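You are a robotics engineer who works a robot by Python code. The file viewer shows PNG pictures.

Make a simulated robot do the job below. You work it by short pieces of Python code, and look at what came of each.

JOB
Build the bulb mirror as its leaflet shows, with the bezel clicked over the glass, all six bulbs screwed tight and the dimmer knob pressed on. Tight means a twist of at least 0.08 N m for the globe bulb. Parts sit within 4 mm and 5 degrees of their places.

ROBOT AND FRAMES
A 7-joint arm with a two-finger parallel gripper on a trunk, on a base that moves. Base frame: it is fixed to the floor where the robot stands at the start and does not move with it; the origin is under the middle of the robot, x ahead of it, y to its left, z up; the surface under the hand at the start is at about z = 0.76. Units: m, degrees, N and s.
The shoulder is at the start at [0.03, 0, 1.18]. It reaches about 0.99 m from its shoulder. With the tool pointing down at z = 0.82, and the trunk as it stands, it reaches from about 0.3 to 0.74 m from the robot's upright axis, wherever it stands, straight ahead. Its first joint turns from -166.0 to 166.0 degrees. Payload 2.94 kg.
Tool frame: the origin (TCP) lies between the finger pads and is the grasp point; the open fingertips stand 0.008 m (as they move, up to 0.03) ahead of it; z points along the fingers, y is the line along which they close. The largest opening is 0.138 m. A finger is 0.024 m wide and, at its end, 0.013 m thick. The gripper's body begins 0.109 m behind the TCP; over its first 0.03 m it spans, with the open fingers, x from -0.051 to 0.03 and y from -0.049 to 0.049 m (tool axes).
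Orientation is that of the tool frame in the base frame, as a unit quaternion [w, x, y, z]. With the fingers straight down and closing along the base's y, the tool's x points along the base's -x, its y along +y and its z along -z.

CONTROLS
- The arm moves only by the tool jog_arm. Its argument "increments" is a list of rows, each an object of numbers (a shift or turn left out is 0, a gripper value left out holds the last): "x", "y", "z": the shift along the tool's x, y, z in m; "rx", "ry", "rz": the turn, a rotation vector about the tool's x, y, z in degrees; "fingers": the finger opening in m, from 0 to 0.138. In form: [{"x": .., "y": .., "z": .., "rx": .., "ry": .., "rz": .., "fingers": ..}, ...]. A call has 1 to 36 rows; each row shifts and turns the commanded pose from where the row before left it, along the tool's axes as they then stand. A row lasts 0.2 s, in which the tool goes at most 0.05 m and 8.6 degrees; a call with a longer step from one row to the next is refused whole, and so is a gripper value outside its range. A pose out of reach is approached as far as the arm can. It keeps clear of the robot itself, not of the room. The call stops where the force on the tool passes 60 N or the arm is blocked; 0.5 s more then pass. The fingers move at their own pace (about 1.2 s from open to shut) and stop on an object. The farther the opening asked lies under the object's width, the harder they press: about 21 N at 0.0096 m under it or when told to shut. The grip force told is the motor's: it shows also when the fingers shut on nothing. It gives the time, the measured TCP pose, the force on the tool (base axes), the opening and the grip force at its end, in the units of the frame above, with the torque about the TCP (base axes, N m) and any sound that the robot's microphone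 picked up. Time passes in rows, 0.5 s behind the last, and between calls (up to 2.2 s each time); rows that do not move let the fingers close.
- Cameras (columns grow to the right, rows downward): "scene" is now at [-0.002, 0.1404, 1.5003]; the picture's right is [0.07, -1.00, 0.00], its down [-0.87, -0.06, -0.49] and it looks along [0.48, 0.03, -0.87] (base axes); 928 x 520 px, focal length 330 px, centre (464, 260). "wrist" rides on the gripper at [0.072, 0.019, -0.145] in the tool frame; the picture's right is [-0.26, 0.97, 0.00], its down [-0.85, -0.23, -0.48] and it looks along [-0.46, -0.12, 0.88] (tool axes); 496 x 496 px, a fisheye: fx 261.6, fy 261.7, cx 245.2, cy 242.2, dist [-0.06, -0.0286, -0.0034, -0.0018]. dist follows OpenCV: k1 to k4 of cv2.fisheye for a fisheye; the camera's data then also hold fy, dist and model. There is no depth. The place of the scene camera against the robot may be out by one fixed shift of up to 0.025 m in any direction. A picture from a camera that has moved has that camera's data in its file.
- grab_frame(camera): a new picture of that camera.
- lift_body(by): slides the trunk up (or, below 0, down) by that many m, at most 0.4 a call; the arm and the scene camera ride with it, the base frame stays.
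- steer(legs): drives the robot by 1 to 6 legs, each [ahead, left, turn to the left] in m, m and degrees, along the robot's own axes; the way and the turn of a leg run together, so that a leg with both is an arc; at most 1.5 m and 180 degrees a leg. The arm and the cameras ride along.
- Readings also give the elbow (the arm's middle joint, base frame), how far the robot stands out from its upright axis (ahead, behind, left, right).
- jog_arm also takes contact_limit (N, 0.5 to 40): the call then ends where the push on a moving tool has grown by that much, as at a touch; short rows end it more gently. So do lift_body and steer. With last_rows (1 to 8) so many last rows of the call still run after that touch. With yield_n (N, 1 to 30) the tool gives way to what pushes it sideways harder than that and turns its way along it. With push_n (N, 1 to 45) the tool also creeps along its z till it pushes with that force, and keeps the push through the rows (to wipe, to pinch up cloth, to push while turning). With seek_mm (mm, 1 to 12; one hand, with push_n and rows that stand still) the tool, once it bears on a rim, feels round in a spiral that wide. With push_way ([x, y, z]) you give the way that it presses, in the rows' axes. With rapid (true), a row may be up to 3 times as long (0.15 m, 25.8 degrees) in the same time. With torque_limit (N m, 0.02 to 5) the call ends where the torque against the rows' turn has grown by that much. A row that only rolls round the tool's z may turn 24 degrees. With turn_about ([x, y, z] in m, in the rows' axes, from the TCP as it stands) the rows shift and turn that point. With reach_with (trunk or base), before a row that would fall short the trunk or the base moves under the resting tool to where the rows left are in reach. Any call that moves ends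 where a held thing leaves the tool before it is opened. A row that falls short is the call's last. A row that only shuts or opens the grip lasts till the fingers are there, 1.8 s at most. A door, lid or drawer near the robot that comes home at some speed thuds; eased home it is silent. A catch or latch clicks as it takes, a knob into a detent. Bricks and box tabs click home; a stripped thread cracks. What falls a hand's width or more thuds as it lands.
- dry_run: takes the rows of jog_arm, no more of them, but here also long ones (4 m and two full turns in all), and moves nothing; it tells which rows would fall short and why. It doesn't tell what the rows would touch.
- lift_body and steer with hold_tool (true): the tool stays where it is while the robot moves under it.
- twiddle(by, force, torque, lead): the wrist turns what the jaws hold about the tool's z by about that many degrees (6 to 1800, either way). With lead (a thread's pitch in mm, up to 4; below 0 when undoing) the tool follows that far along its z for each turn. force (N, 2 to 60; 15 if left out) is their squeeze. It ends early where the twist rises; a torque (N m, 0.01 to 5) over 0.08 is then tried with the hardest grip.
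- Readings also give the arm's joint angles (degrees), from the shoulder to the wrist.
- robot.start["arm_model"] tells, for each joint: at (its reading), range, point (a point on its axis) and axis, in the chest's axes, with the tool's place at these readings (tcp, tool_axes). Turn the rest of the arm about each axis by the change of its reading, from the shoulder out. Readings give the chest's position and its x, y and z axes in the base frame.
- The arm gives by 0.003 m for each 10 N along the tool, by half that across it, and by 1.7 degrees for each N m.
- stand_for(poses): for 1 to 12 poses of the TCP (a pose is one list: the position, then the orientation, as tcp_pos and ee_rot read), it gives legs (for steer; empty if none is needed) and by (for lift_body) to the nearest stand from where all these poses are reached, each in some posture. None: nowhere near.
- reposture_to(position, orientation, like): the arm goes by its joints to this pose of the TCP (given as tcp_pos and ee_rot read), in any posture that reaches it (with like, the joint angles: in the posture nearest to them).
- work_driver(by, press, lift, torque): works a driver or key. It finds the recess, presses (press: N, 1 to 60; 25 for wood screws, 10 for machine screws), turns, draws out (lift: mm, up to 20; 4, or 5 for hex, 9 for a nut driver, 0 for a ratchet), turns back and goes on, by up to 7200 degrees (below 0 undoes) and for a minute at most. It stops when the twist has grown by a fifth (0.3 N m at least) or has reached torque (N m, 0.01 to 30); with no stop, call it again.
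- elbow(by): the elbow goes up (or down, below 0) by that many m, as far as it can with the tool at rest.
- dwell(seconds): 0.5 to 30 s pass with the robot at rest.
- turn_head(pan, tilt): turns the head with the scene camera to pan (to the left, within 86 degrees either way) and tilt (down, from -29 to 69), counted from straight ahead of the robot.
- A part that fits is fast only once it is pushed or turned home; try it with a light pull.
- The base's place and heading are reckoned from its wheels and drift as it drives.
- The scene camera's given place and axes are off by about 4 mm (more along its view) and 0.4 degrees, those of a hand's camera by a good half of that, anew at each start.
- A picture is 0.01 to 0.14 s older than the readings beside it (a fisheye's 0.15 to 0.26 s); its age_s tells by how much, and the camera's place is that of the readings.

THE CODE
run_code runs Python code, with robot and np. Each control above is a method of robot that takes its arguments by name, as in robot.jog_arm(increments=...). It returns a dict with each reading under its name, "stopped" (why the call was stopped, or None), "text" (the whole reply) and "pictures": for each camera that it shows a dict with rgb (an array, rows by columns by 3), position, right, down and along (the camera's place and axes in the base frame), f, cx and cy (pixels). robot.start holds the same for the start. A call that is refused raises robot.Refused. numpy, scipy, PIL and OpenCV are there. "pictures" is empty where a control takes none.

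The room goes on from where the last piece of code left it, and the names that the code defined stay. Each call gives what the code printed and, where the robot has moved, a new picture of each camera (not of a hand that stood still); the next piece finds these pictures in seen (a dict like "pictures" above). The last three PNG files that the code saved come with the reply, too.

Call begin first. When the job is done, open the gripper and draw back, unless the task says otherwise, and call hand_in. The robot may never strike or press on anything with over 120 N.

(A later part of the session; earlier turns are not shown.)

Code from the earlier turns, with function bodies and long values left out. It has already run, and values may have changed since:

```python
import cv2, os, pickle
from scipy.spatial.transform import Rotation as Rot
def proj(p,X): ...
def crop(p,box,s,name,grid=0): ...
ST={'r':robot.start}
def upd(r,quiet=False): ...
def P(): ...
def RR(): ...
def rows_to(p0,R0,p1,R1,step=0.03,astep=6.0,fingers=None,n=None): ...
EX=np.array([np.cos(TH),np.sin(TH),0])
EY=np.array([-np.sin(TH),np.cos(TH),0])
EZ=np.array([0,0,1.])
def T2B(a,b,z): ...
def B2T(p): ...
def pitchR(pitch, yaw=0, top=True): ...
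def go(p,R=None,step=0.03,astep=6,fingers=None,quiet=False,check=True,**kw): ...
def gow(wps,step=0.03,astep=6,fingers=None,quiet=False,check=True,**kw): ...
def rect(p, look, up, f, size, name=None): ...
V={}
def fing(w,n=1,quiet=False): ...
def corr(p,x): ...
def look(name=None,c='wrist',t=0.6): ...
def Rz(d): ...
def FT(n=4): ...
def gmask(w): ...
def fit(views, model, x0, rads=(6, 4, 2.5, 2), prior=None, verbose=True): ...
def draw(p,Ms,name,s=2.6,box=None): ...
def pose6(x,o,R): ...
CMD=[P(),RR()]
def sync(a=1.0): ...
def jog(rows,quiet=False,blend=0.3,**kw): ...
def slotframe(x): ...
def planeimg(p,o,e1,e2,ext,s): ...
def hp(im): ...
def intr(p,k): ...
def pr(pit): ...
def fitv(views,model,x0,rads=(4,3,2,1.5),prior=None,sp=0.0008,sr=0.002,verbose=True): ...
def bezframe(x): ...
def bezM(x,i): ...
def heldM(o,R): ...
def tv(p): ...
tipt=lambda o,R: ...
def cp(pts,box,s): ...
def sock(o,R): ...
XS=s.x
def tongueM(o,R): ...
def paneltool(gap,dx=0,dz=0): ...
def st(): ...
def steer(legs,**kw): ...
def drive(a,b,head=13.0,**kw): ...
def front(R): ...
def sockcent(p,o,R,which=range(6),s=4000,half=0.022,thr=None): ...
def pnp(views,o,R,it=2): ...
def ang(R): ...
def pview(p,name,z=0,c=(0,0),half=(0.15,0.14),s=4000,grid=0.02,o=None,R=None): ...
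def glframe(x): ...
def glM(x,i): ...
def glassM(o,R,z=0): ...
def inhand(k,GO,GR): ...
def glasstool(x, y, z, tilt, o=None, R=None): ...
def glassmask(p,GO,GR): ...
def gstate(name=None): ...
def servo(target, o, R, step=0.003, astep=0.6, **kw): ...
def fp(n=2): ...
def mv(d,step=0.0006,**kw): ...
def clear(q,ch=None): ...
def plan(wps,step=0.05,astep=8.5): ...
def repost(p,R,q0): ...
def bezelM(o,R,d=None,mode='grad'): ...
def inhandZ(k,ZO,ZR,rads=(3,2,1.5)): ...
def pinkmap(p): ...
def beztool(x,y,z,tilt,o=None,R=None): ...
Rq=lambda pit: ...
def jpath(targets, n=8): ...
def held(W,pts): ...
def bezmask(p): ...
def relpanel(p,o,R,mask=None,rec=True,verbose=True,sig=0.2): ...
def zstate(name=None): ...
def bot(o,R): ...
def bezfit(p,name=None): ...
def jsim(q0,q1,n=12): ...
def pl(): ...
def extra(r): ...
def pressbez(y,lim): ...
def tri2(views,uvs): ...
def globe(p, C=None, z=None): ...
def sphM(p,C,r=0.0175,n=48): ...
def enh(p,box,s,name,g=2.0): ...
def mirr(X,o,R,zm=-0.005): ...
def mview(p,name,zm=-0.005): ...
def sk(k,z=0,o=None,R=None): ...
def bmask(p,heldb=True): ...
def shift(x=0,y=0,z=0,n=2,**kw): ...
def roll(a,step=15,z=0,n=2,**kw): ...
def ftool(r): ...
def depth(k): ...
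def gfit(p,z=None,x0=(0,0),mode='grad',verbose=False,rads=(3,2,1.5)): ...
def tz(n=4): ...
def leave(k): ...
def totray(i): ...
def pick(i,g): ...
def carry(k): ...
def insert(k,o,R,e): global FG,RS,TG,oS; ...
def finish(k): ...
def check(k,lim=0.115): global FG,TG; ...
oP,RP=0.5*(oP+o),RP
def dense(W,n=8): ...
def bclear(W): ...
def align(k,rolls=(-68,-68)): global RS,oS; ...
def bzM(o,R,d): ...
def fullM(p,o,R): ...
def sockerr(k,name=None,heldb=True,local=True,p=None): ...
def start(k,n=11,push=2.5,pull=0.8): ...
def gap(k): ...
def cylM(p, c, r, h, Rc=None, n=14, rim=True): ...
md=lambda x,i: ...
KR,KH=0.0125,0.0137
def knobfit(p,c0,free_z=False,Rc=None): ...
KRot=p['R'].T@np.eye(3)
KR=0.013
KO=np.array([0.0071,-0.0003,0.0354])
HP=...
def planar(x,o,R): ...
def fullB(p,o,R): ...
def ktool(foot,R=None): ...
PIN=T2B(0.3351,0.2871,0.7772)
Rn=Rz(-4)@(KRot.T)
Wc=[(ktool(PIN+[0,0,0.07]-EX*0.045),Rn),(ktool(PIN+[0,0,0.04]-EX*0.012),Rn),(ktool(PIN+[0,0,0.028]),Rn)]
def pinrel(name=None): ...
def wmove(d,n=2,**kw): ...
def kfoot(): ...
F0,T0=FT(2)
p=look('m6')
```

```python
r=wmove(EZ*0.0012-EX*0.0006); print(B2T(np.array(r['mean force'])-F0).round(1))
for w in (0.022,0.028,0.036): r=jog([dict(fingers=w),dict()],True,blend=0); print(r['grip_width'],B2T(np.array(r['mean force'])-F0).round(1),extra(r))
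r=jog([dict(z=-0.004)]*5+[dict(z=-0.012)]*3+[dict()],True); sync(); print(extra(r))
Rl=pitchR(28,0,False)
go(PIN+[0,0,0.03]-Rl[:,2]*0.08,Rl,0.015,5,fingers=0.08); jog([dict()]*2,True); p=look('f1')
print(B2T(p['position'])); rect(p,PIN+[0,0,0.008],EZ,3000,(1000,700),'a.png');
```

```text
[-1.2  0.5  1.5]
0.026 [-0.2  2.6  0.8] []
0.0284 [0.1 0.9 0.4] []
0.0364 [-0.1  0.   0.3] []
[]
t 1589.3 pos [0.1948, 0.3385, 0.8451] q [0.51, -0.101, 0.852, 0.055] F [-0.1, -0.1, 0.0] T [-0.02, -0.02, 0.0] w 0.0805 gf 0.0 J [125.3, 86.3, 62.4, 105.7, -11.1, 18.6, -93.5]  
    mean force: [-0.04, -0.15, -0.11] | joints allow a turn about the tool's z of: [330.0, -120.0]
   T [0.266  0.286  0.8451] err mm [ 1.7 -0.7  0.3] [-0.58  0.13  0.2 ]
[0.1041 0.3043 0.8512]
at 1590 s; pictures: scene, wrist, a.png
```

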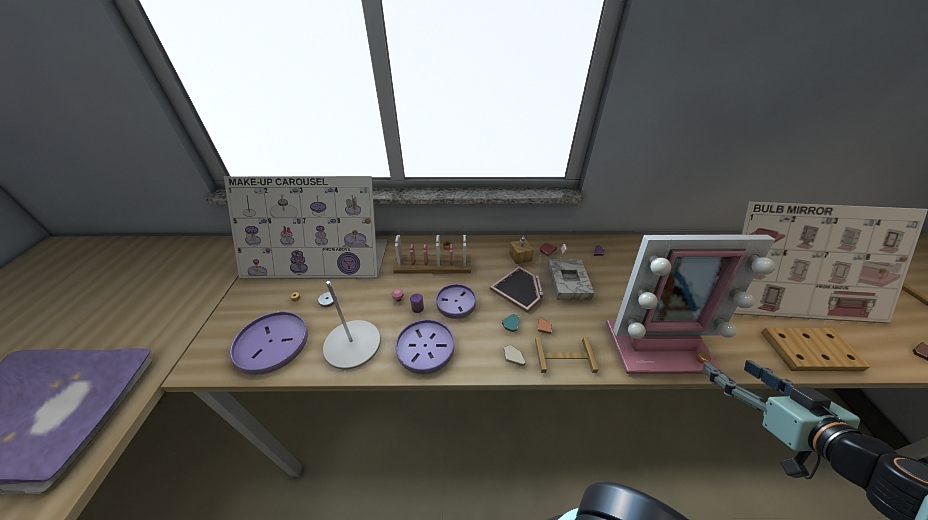

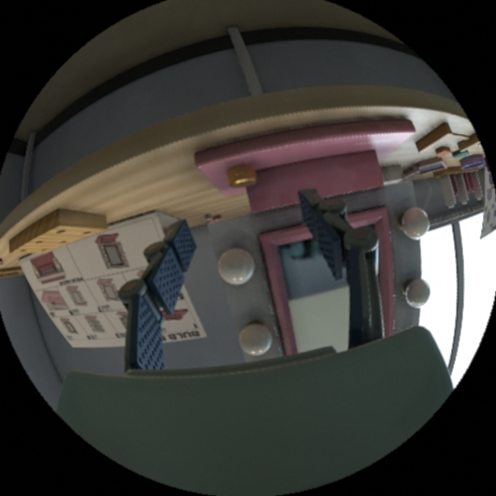

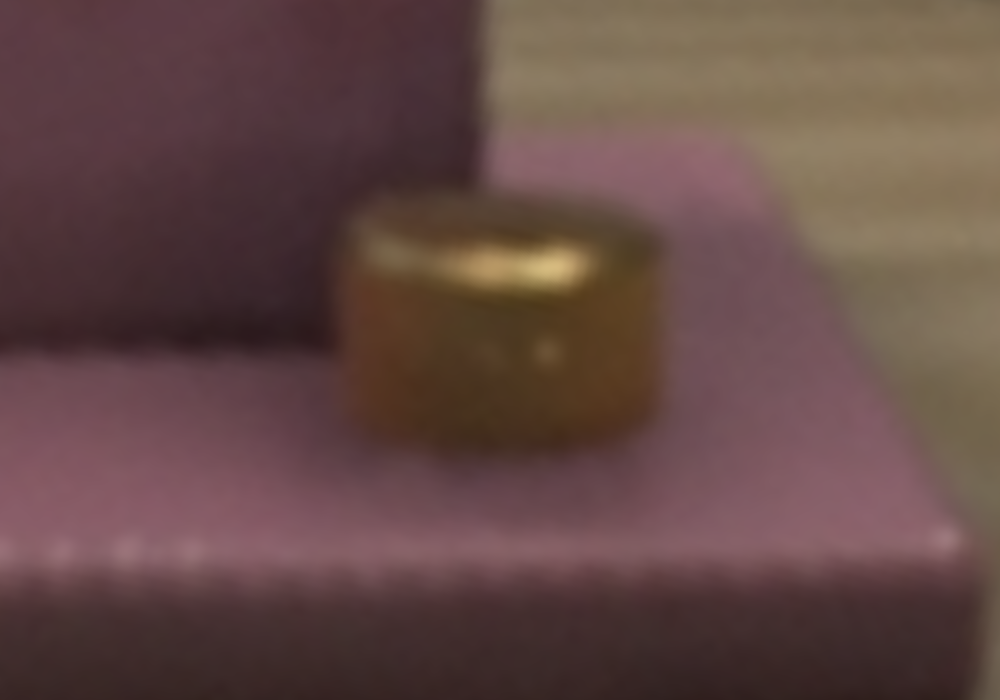

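```python
p=V['f1']; q=dict(p); q['mask']=gmask(p['w'])
md=lambda x,i:cylM(p,PIN+EY*x[0]+EZ*x[1],KR,KH,rim=False)
x=fit([q],md,[0,0.002],(3,2,1.5)); print('knob side, gap',x*1000)
Wd=[(T2B(0.24,0.33,0.93),pitchR(40,-10,False))]
plan(Wd); gow(Wd,0.02,5,fingers=0.125); jog([dict()]*2,True); p=look('f2'); p['mask']=gmask(p['w'])
o0,R0=oP+T2B(0,0,0),RP
x=fit([p],lambda x,i:fullB(p,*planar(x,oP,RP)),np.zeros(3),(6,4,3,2,1.5),prior=lambda x:[x[2]*5/np.radians(0.3)]); o,R=planar(x,oP,RP); print(B2T(o),ang(R))
draw(p,fullB(p,o,R),'a.png',2.4);
```

```text
fit n 33 med res 0.19
knob side, gap [0.5302 3.6596]
[127.  56.  64. 126.  -1.   5. -76.] 0.0 elb [-0.23  0.47  1.32] wr [0.03 0.37 1.1 ] {'upper': 0.481, 'fore': 0.332, 'wrist': 0.175, 'cam': 0.274}
every row is in reach
t 1592.1 pos [0.161, 0.3753, 0.9294] q [0.424, -0.025, 0.905, 0.011] F [0.5, -0.3, 0.5] T [0.0, -0.02, -0.02] w 0.1247 gf 0.0 J [126.6, 56.6, 63.6, 126.2, -1.0, 4.6, -76.0]  
    mean force: [-0.1, 0.25, 0.75] | joints allow a turn about the tool's z of: [320.0, -170.0]
   T [0.2413 0.3295 0.9294] err mm [ 1.4 -0.2 -0.6] [-0.06 -0.21  0.13]
fit n 192 med res 0.22
[0.401  0.3618 0.9461] tilt 9.96 yaw -1.33 roll -0.11
at 1593 s; pictures: scene, wrist, a.png
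```

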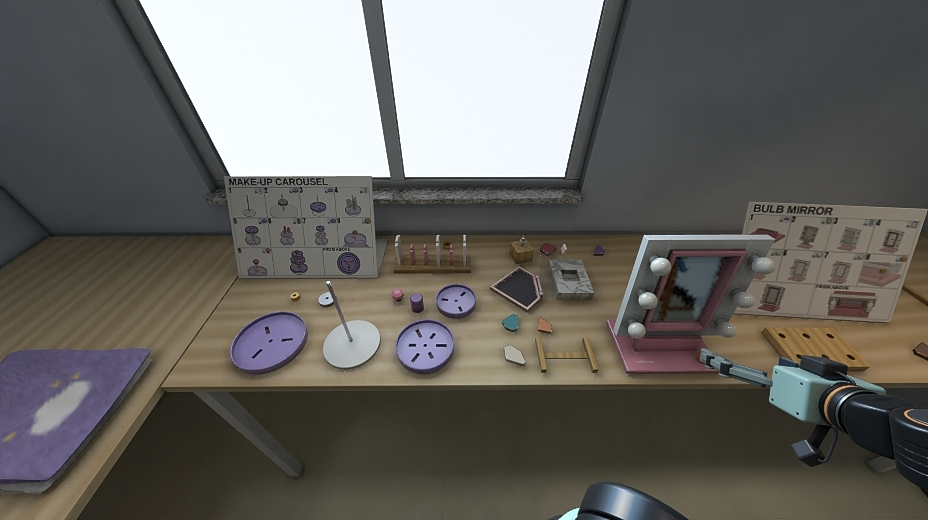

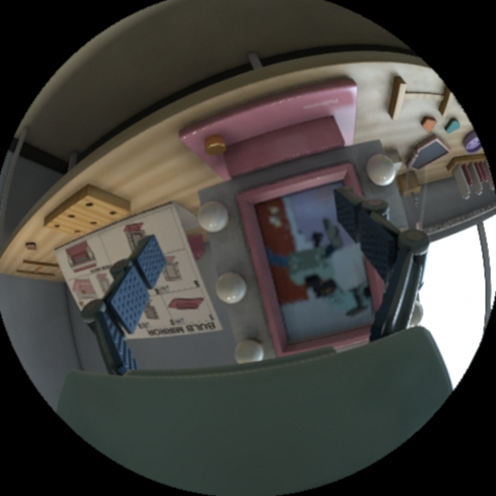

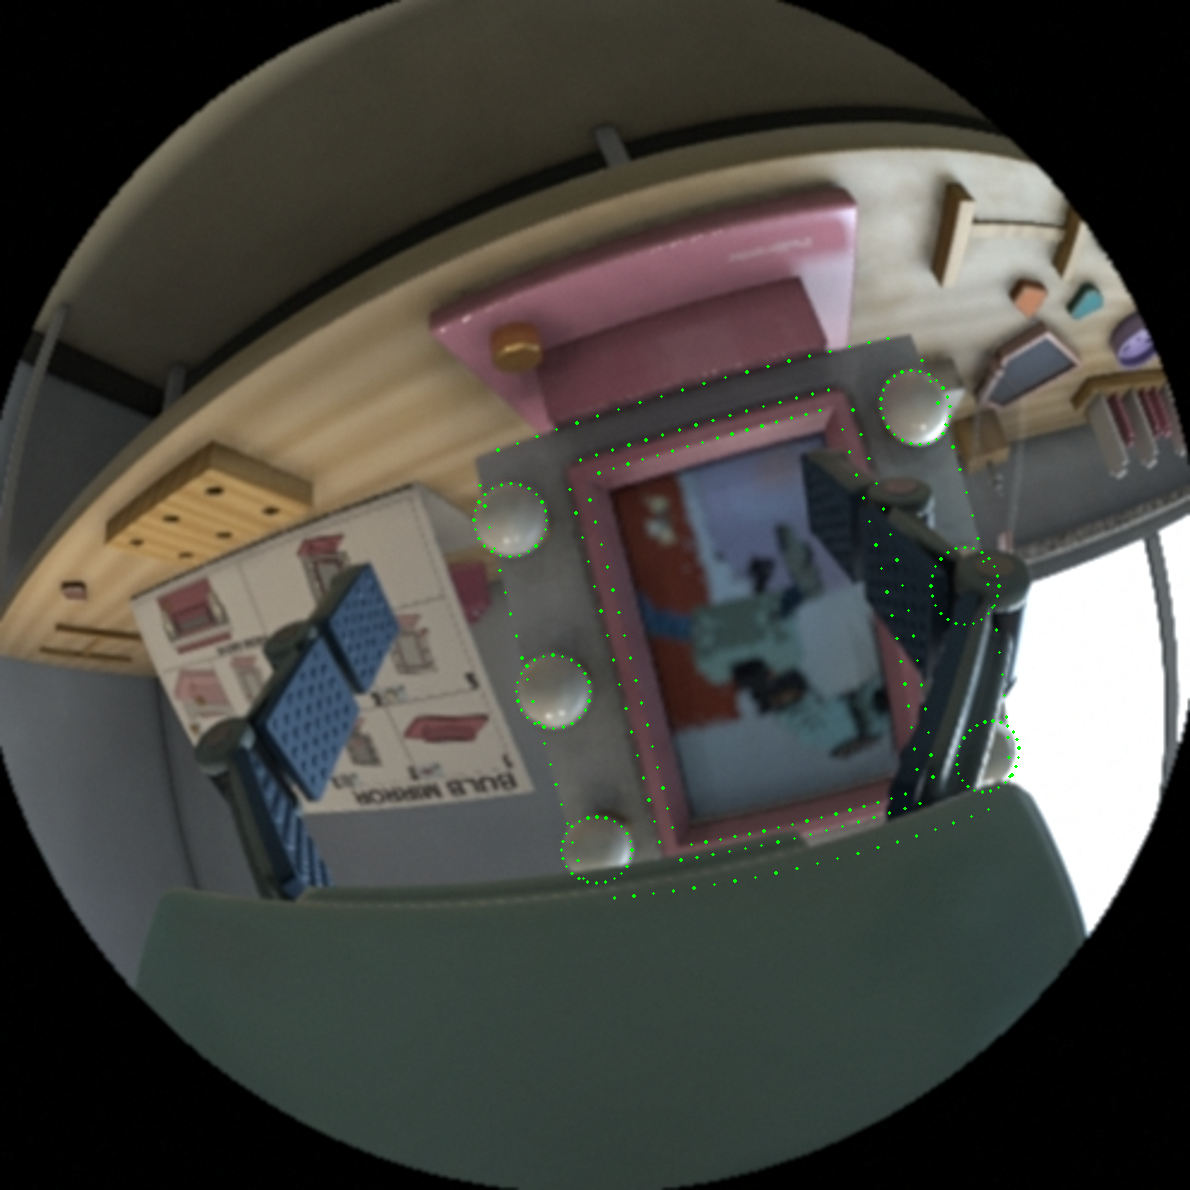

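```python
oP,RP=o,R
Rp_=pitchR(60,6,False); CL=np.array([0.012,0,0.0266])
top=PIN+EZ*(0.0033+KH)
def ctool(pt): return pt-Rp_@CL
HP0=HP.copy(); HP=HP[1:].copy(); HP[:4,1]*=0.6; HP[:4,2]=0.0266
We=[(ctool(top-EX*0.045+EZ*0.04),Rp_),(ctool(top-EX*0.003+EZ*0.012),Rp_)]
fing(0.0,1,True); plan(We); bclear(We+[(ctool(top-EX*0.003),Rp_)])
gow(We,0.015,5); jog([dict()]*2,True,blend=0); p=look('f3'); enh(p,(195,160,295,250),8,'a.png',1.5)
```

```text
[ 94.  53.  41. 100.  -6.  27. -71.] 0.0001 elb [-0.07  0.43  1.33] wr [0.15 0.27 1.1 ] {'upper': 0.456, 'fore': 0.22, 'wrist': 0.106, 'cam': 0.222}
[ 87.  57.  38.  95.  -7.  25. -68.] 0.0 elb [-0.03  0.42  1.3 ] wr [0.19 0.27 1.07] {'upper': 0.431, 'fore': 0.173, 'wrist': 0.06, 'cam': 0.176}
every row is in reach
bulb clearance 0.018
min dist to panel 0.022 min z 0.794 a range 0.08 0.35
t 1597.4 pos [0.2572, 0.3528, 0.834] q [0.256, -0.162, 0.952, 0.045] F [-0.2, 0.1, 0.6] T [-0.03, -0.03, -0.03] w 0.0 gf 16.5 J [87.3, 58.1, 39.0, 94.3, -7.9, 25.7, -67.6]  
    mean force: [0.48, -0.14, 0.07] | joints allow a turn about the tool's z of: [290.0, -140.0]
   T [0.33   0.2859 0.834 ] err mm [ 0.9 -0.7 -1.2] [ 0.19 -0.07  0.36]
at 1599 s; pictures: scene, wrist, a.png
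```

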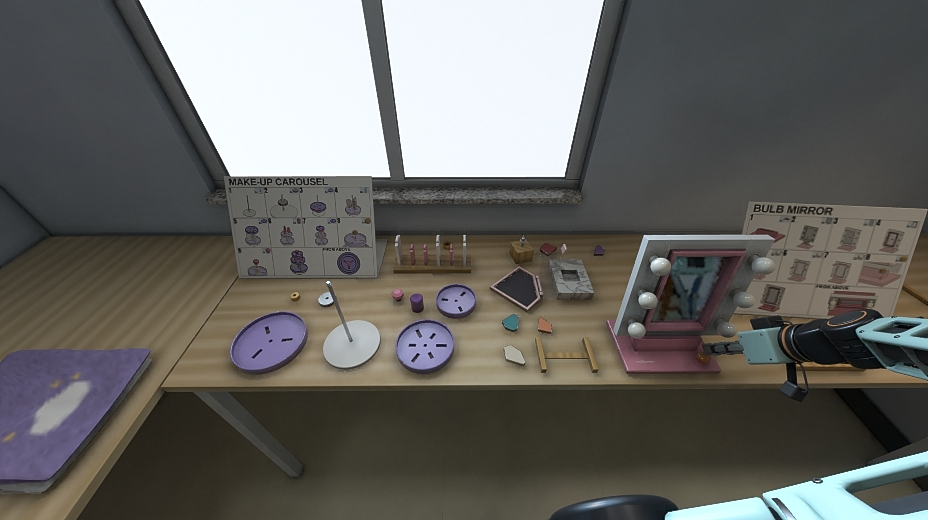

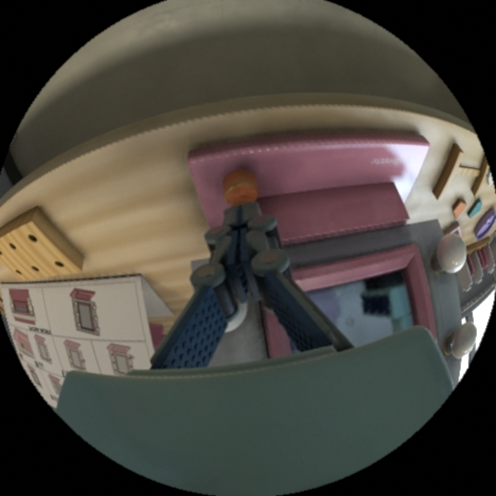

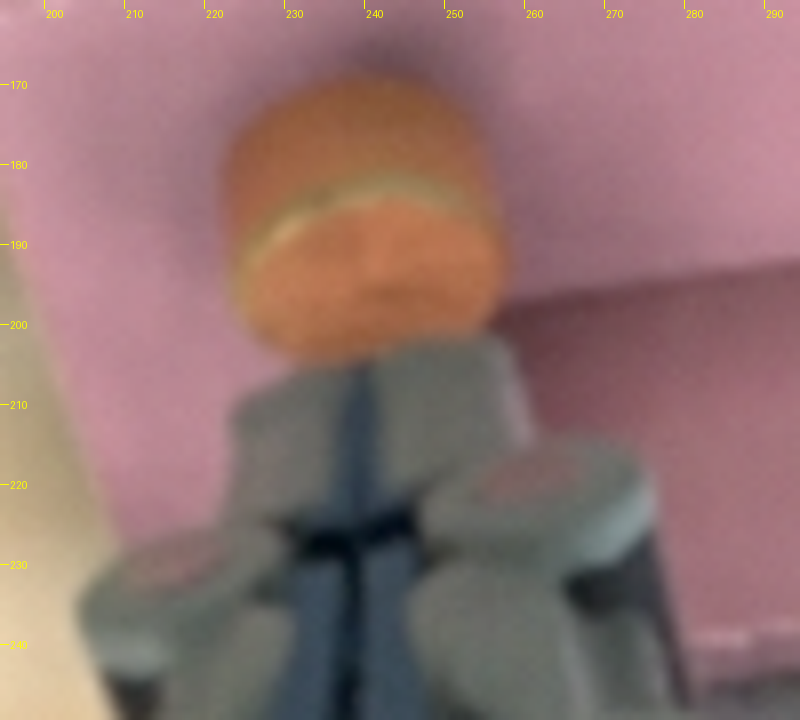

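```python
wmove(-EZ*0.007,2); F0,_=FT(2)
def cz(): return (B2T(P()+RR()@CL-top)*1000).round(1)
for i in range(18):
    r=wmove(-EZ*0.0009); F=B2T(np.array(r['mean force'])-F0)
    if F[2]>0.8 or extra(r): print(i,cz(),F.round(1),extra(r))
    if F[2]>14 or np.hypot(*F[:2])>6: break
r=wmove(EZ*0.012,1); print(extra(r)); sync()
go(ctool(top-EX*0.06+EZ*0.05),Rp_,0.015,quiet=True); jog([dict()]*2,True)
p=look('f4'); q=dict(p); q['mask']=gmask(p['w']); print((fit([q],lambda x,i:cylM(p,PIN+EY*x[0]+EZ*x[1],KR,KH,rim=False),[0,0.003],(3,2,1.5))*1000).round(1))
```

```text
3 [-2.7  0.1  0.2] [-0.4  0.3  2.3] []
4 [-2.7  0.1  0.2] [-0.   0.5  4.6] []
5 [-2.7  0.1  0.1] [-0.1  0.6  6.2] []
6 [-2.7  0.1  0.1] [0.1 0.8 6.8] []
7 [-2.7  0.1  0.1] [-0.2  0.9  8.9] []
8 [-2.7  0.1  0.1] [-0.6  1.3 10.8] []
9 [-2.7  0.1  0.1] [-1.3  1.3 12.5] []
10 [-2.7  0.1  0.1] [-1.1  1.9 14. ] []
[]
fit n 17 med res 0.18
[1.5 3.8]
at 1612 s; pictures: scene, wrist
```

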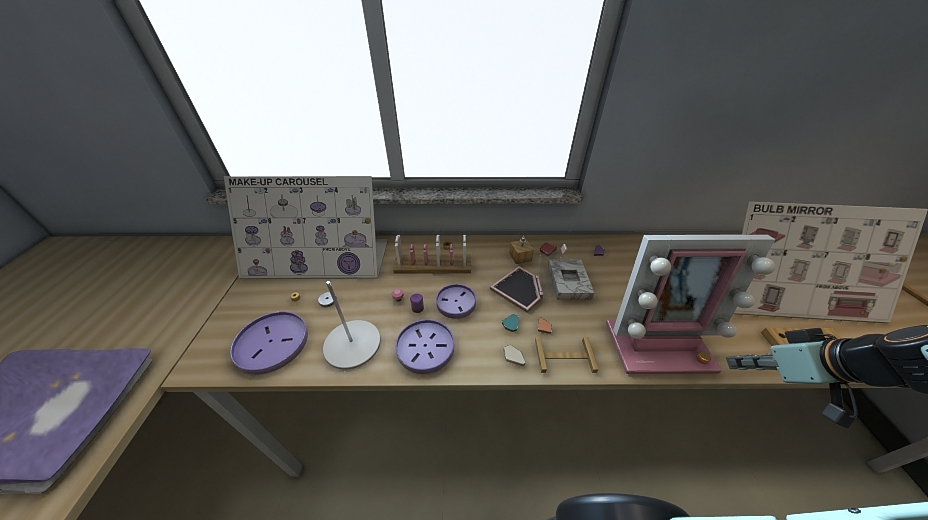

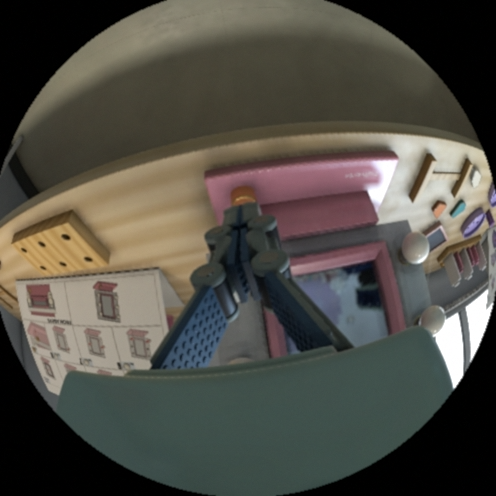

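```python
tp=oP+RP@[0,0.1309,-0.010]
Wf=[(T2B(0.25,0.33,0.95),Rp_),(T2B(0.27,0.35,1.13),Rp_),(ctool(tp+EZ*0.035),Rp_),(ctool(tp+RP[:,1]*0.008),Rp_)]
plan(Wf); assert bclear(Wf)>0.02
gow(Wf[:3],0.025,5,quiet=True); r=gow(Wf[3:],0.006,contact_limit=3); jog([dict()]*2,True,blend=0)
p=look('f5'); enh(p,(150,130,340,290),5,'a.png',1.2)
```

```text
[106.  39.  51. 111.  -2.  31. -70.] 0.0001 elb [-0.11  0.49  1.39] wr [0.11 0.32 1.19] {'upper': 0.473, 'fore': 0.255, 'wrist': 0.141, 'cam': 0.256}
[113.  22.  63. 101.   8.  54. -66.] 0.0001 elb [-0.09  0.59  1.46] wr [0.13 0.34 1.37] {'upper': 0.482, 'fore': 0.291, 'wrist': 0.162, 'cam': 0.278}
[ 80.  33.  52.  82.  -5.  54. -44.] 0.0 elb [-0.    0.53  1.42] wr [0.3  0.35 1.37] {'upper': 0.454, 'fore': 0.274, 'wrist': 0.105, 'cam': 0.179}
[ 80.  34.  51.  85.  -6.  50. -44.] 0.0 elb [-0.    0.52  1.41] wr [0.3  0.35 1.35] {'upper': 0.452, 'fore': 0.249, 'wrist': 0.078, 'cam': 0.158}
every row is in reach
bulb clearance 0.044
min dist to panel 0.007 min z 0.854 a range 0.09 0.46
t 1617.5 pos [0.3408, 0.4475, 1.1098] q [0.256, -0.16, 0.952, 0.042] F [-1.0, -1.1, 0.5] T [0.01, 0.0, 0.0] w 0.0 gf 16.5 J [79.8, 34.1, 50.4, 84.9, -5.4, 50.0, -44.5]  
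    joints allow a turn about the tool's z of: [240.0, -160.0]
   T [0.4327 0.3594 1.1098] err mm [ 0.9 -0.9 -0.4] [-0.08 -0.12  0.05]
at 1619 s; pictures: scene, wrist, a.png
```

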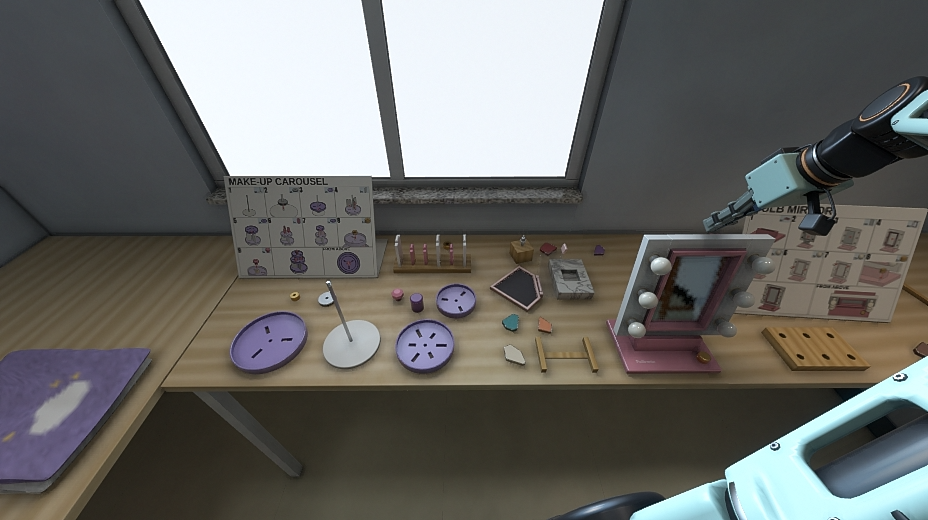

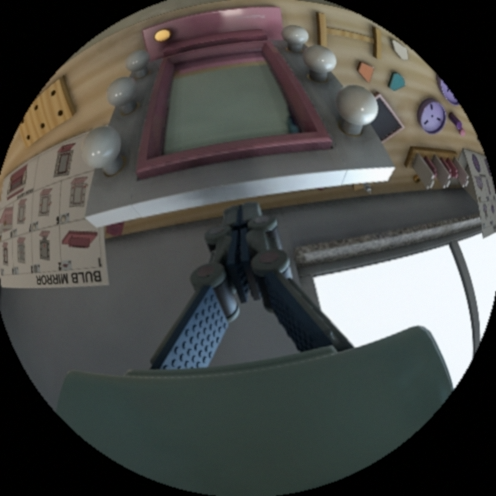

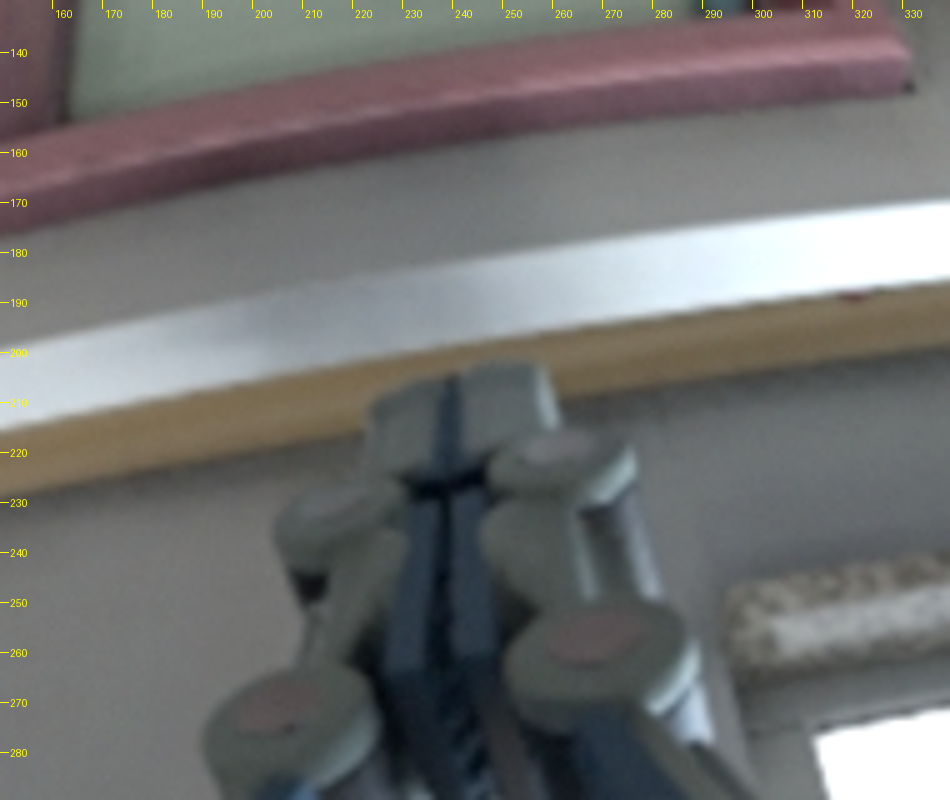

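```python
wmove(RP[:,2]*0.002-RP[:,1]*0.003,2); F0,_=FT(2)
for i in range(16):
    r=wmove(-RP[:,1]*0.0009); F=(np.array(r['mean force'])-F0)@RP
    if F[1]>0.8 or extra(r): print(i,((P()+RR()@CL-tp)@RP*1000).round(1),F.round(1),extra(r))
    if F[1]>9.5 or abs(F[2])>3: break
r=wmove(RP[:,1]*0.014,1); print(extra(r)); sync()
gow([(ctool(tp+EZ*0.04),Rp_),(T2B(0.27,0.35,1.13),Rp_)],0.025,5,quiet=True)
go(T2B(0.22,0.37,0.99),pitchR(32,-8,False),0.025,5,fingers=0.135); jog([dict()]*2,True)
p=look('f6'); p['mask']=gmask(p['w'])
x=fit([p],lambda x,i:fullB(p,*pose6(x,oP,RP)),np.zeros(6),(4,3,2,1.5),prior=lambda x:x[3:]*5/np.radians(0.15)*0.5); o,R=pose6(x,oP,RP); print(B2T(o),ang(R))
pview(p,'a.png',0,(0,-0.035),(0.19,0.16),2800,o=o,R=R);
```

```text
7 [ 1.  -0.7  1.6] [ 0.1  1.7 -0.2] []
8 [ 0.9 -0.7  1.5] [0.2 4.3 0. ] []
9 [ 1.  -0.7  1. ] [-0.   5.3  0.5] []
10 [ 0.9 -0.7  1.2] [-0.2  6.5  0.2] []
11 [ 0.9 -0.7  1.2] [ 0.1  7.7 -0.2] []
12 [ 0.9 -0.8  1.7] [-0.2 10.   0.2] []
[]
t 1635.0 pos [0.1315, 0.4094, 0.991] q [0.485, -0.04, 0.873, 0.022] F [-0.1, 1.0, 0.2] T [-0.01, -0.01, -0.02] w 0.1346 gf 0.0 J [141.4, 56.9, 74.3, 134.4, 20.2, 8.6, -99.6]  
    mean force: [-0.12, -0.23, -0.15] | joints allow a turn about the tool's z of: [320.0, -160.0]
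   T [0.2202 0.3693 0.991 ] err mm [ 0.4 -0.6  1. ] [-0.01 -0.11  0.23]
fit n 298 med res 0.19
[0.4014 0.3601 0.9456] tilt 9.89 yaw -1.51 roll -0.15
at 1636 s; pictures: scene, wrist, a.png
```

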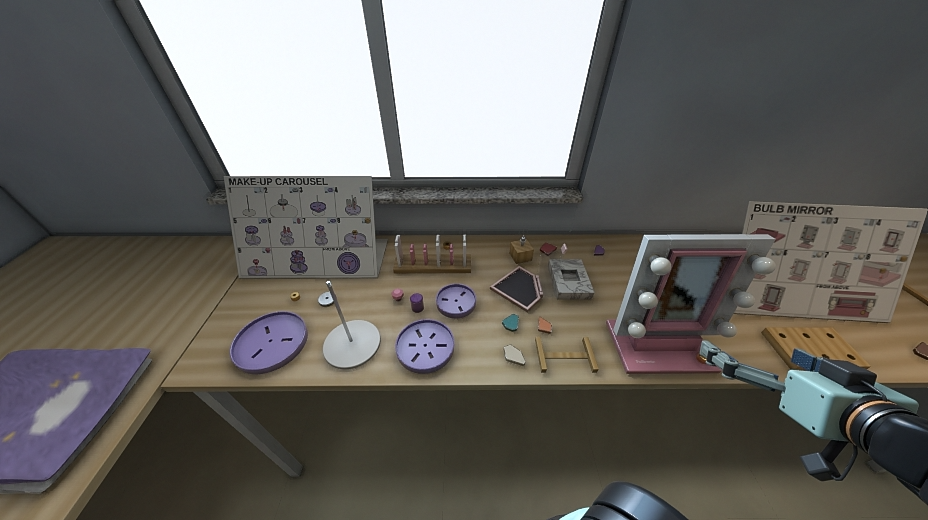

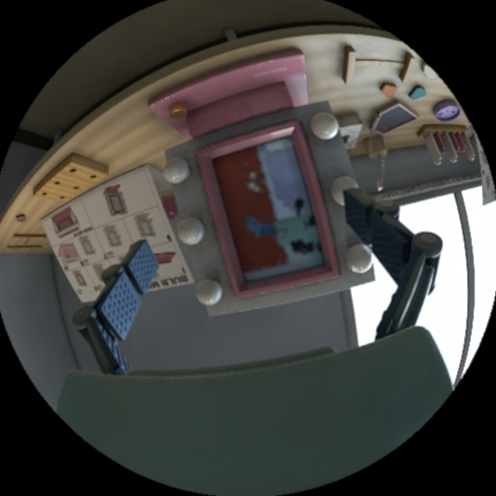

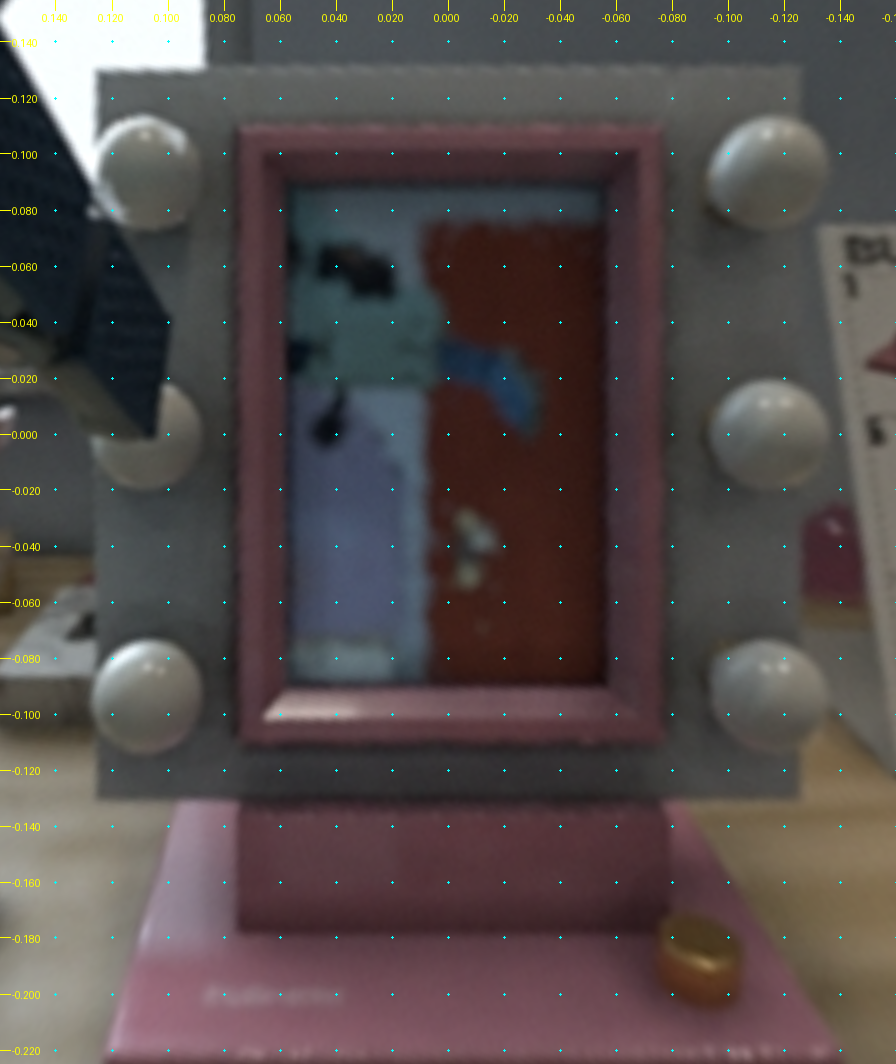

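```python
r=steer([[-0.15,0.0,0.0]])
upd(robot.turn_head(pan=-25,tilt=40),True); upd(robot.dwell(seconds=3),True); print(extra(ST['r']))
ps=look('end','scene'); u,v=proj(corr(ps,XS),oP).astype(int); crop(ps,(u-130,v-80,u+130,v+110),4.5,'a.png'); print(B2T(P()),ST['r']['grip_width'])
```

```text
t 1637.5 pos [-0.0168, 0.3805, 0.9908] q [0.485, -0.04, 0.873, 0.023] F [0.1, -0.5, -0.2] T [0.03, 0.02, 0.01] w 0.1346 gf 0.0 J [141.3, 56.9, 74.3, 134.4, 20.2, 8.6, -99.5]  
[-0.4018, 0.6665, 11.6] [-0.2416  0.7398  0.    ]
[]
[0.0686 0.3746 0.9913] 0.1346
at 1643 s; pictures: scene, wrist, a.png
```

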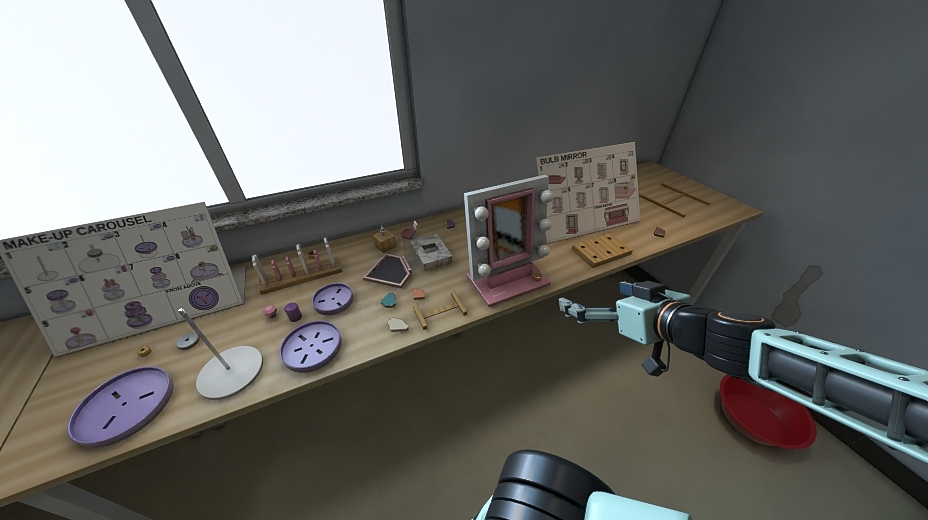

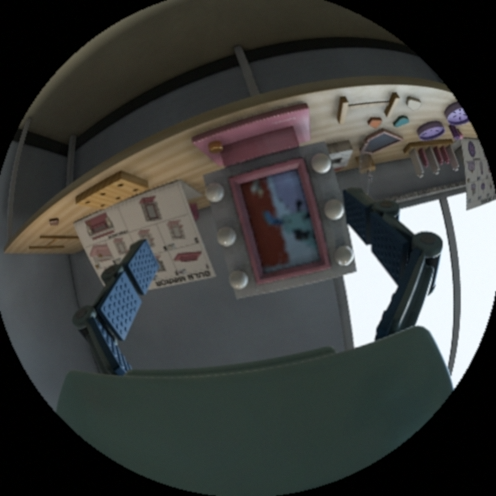

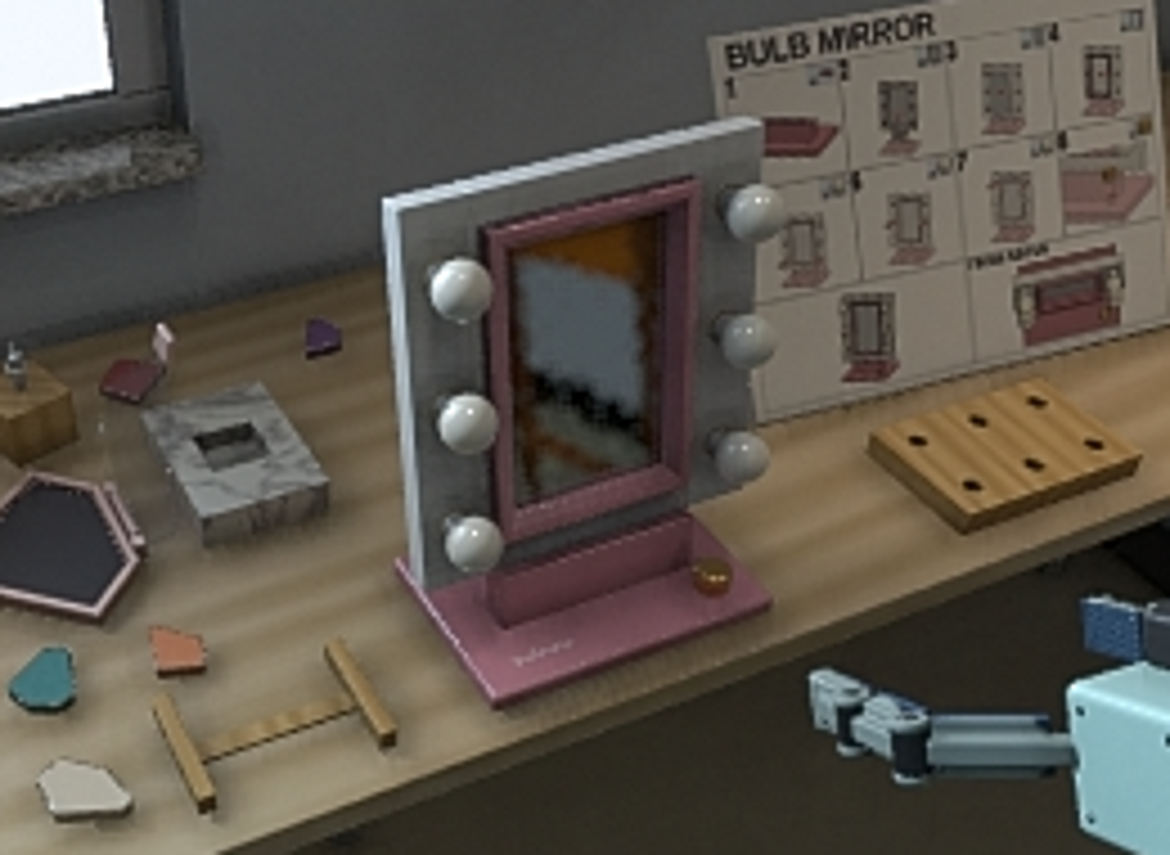

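Request:
hand_in()

```text
Handed in.
```

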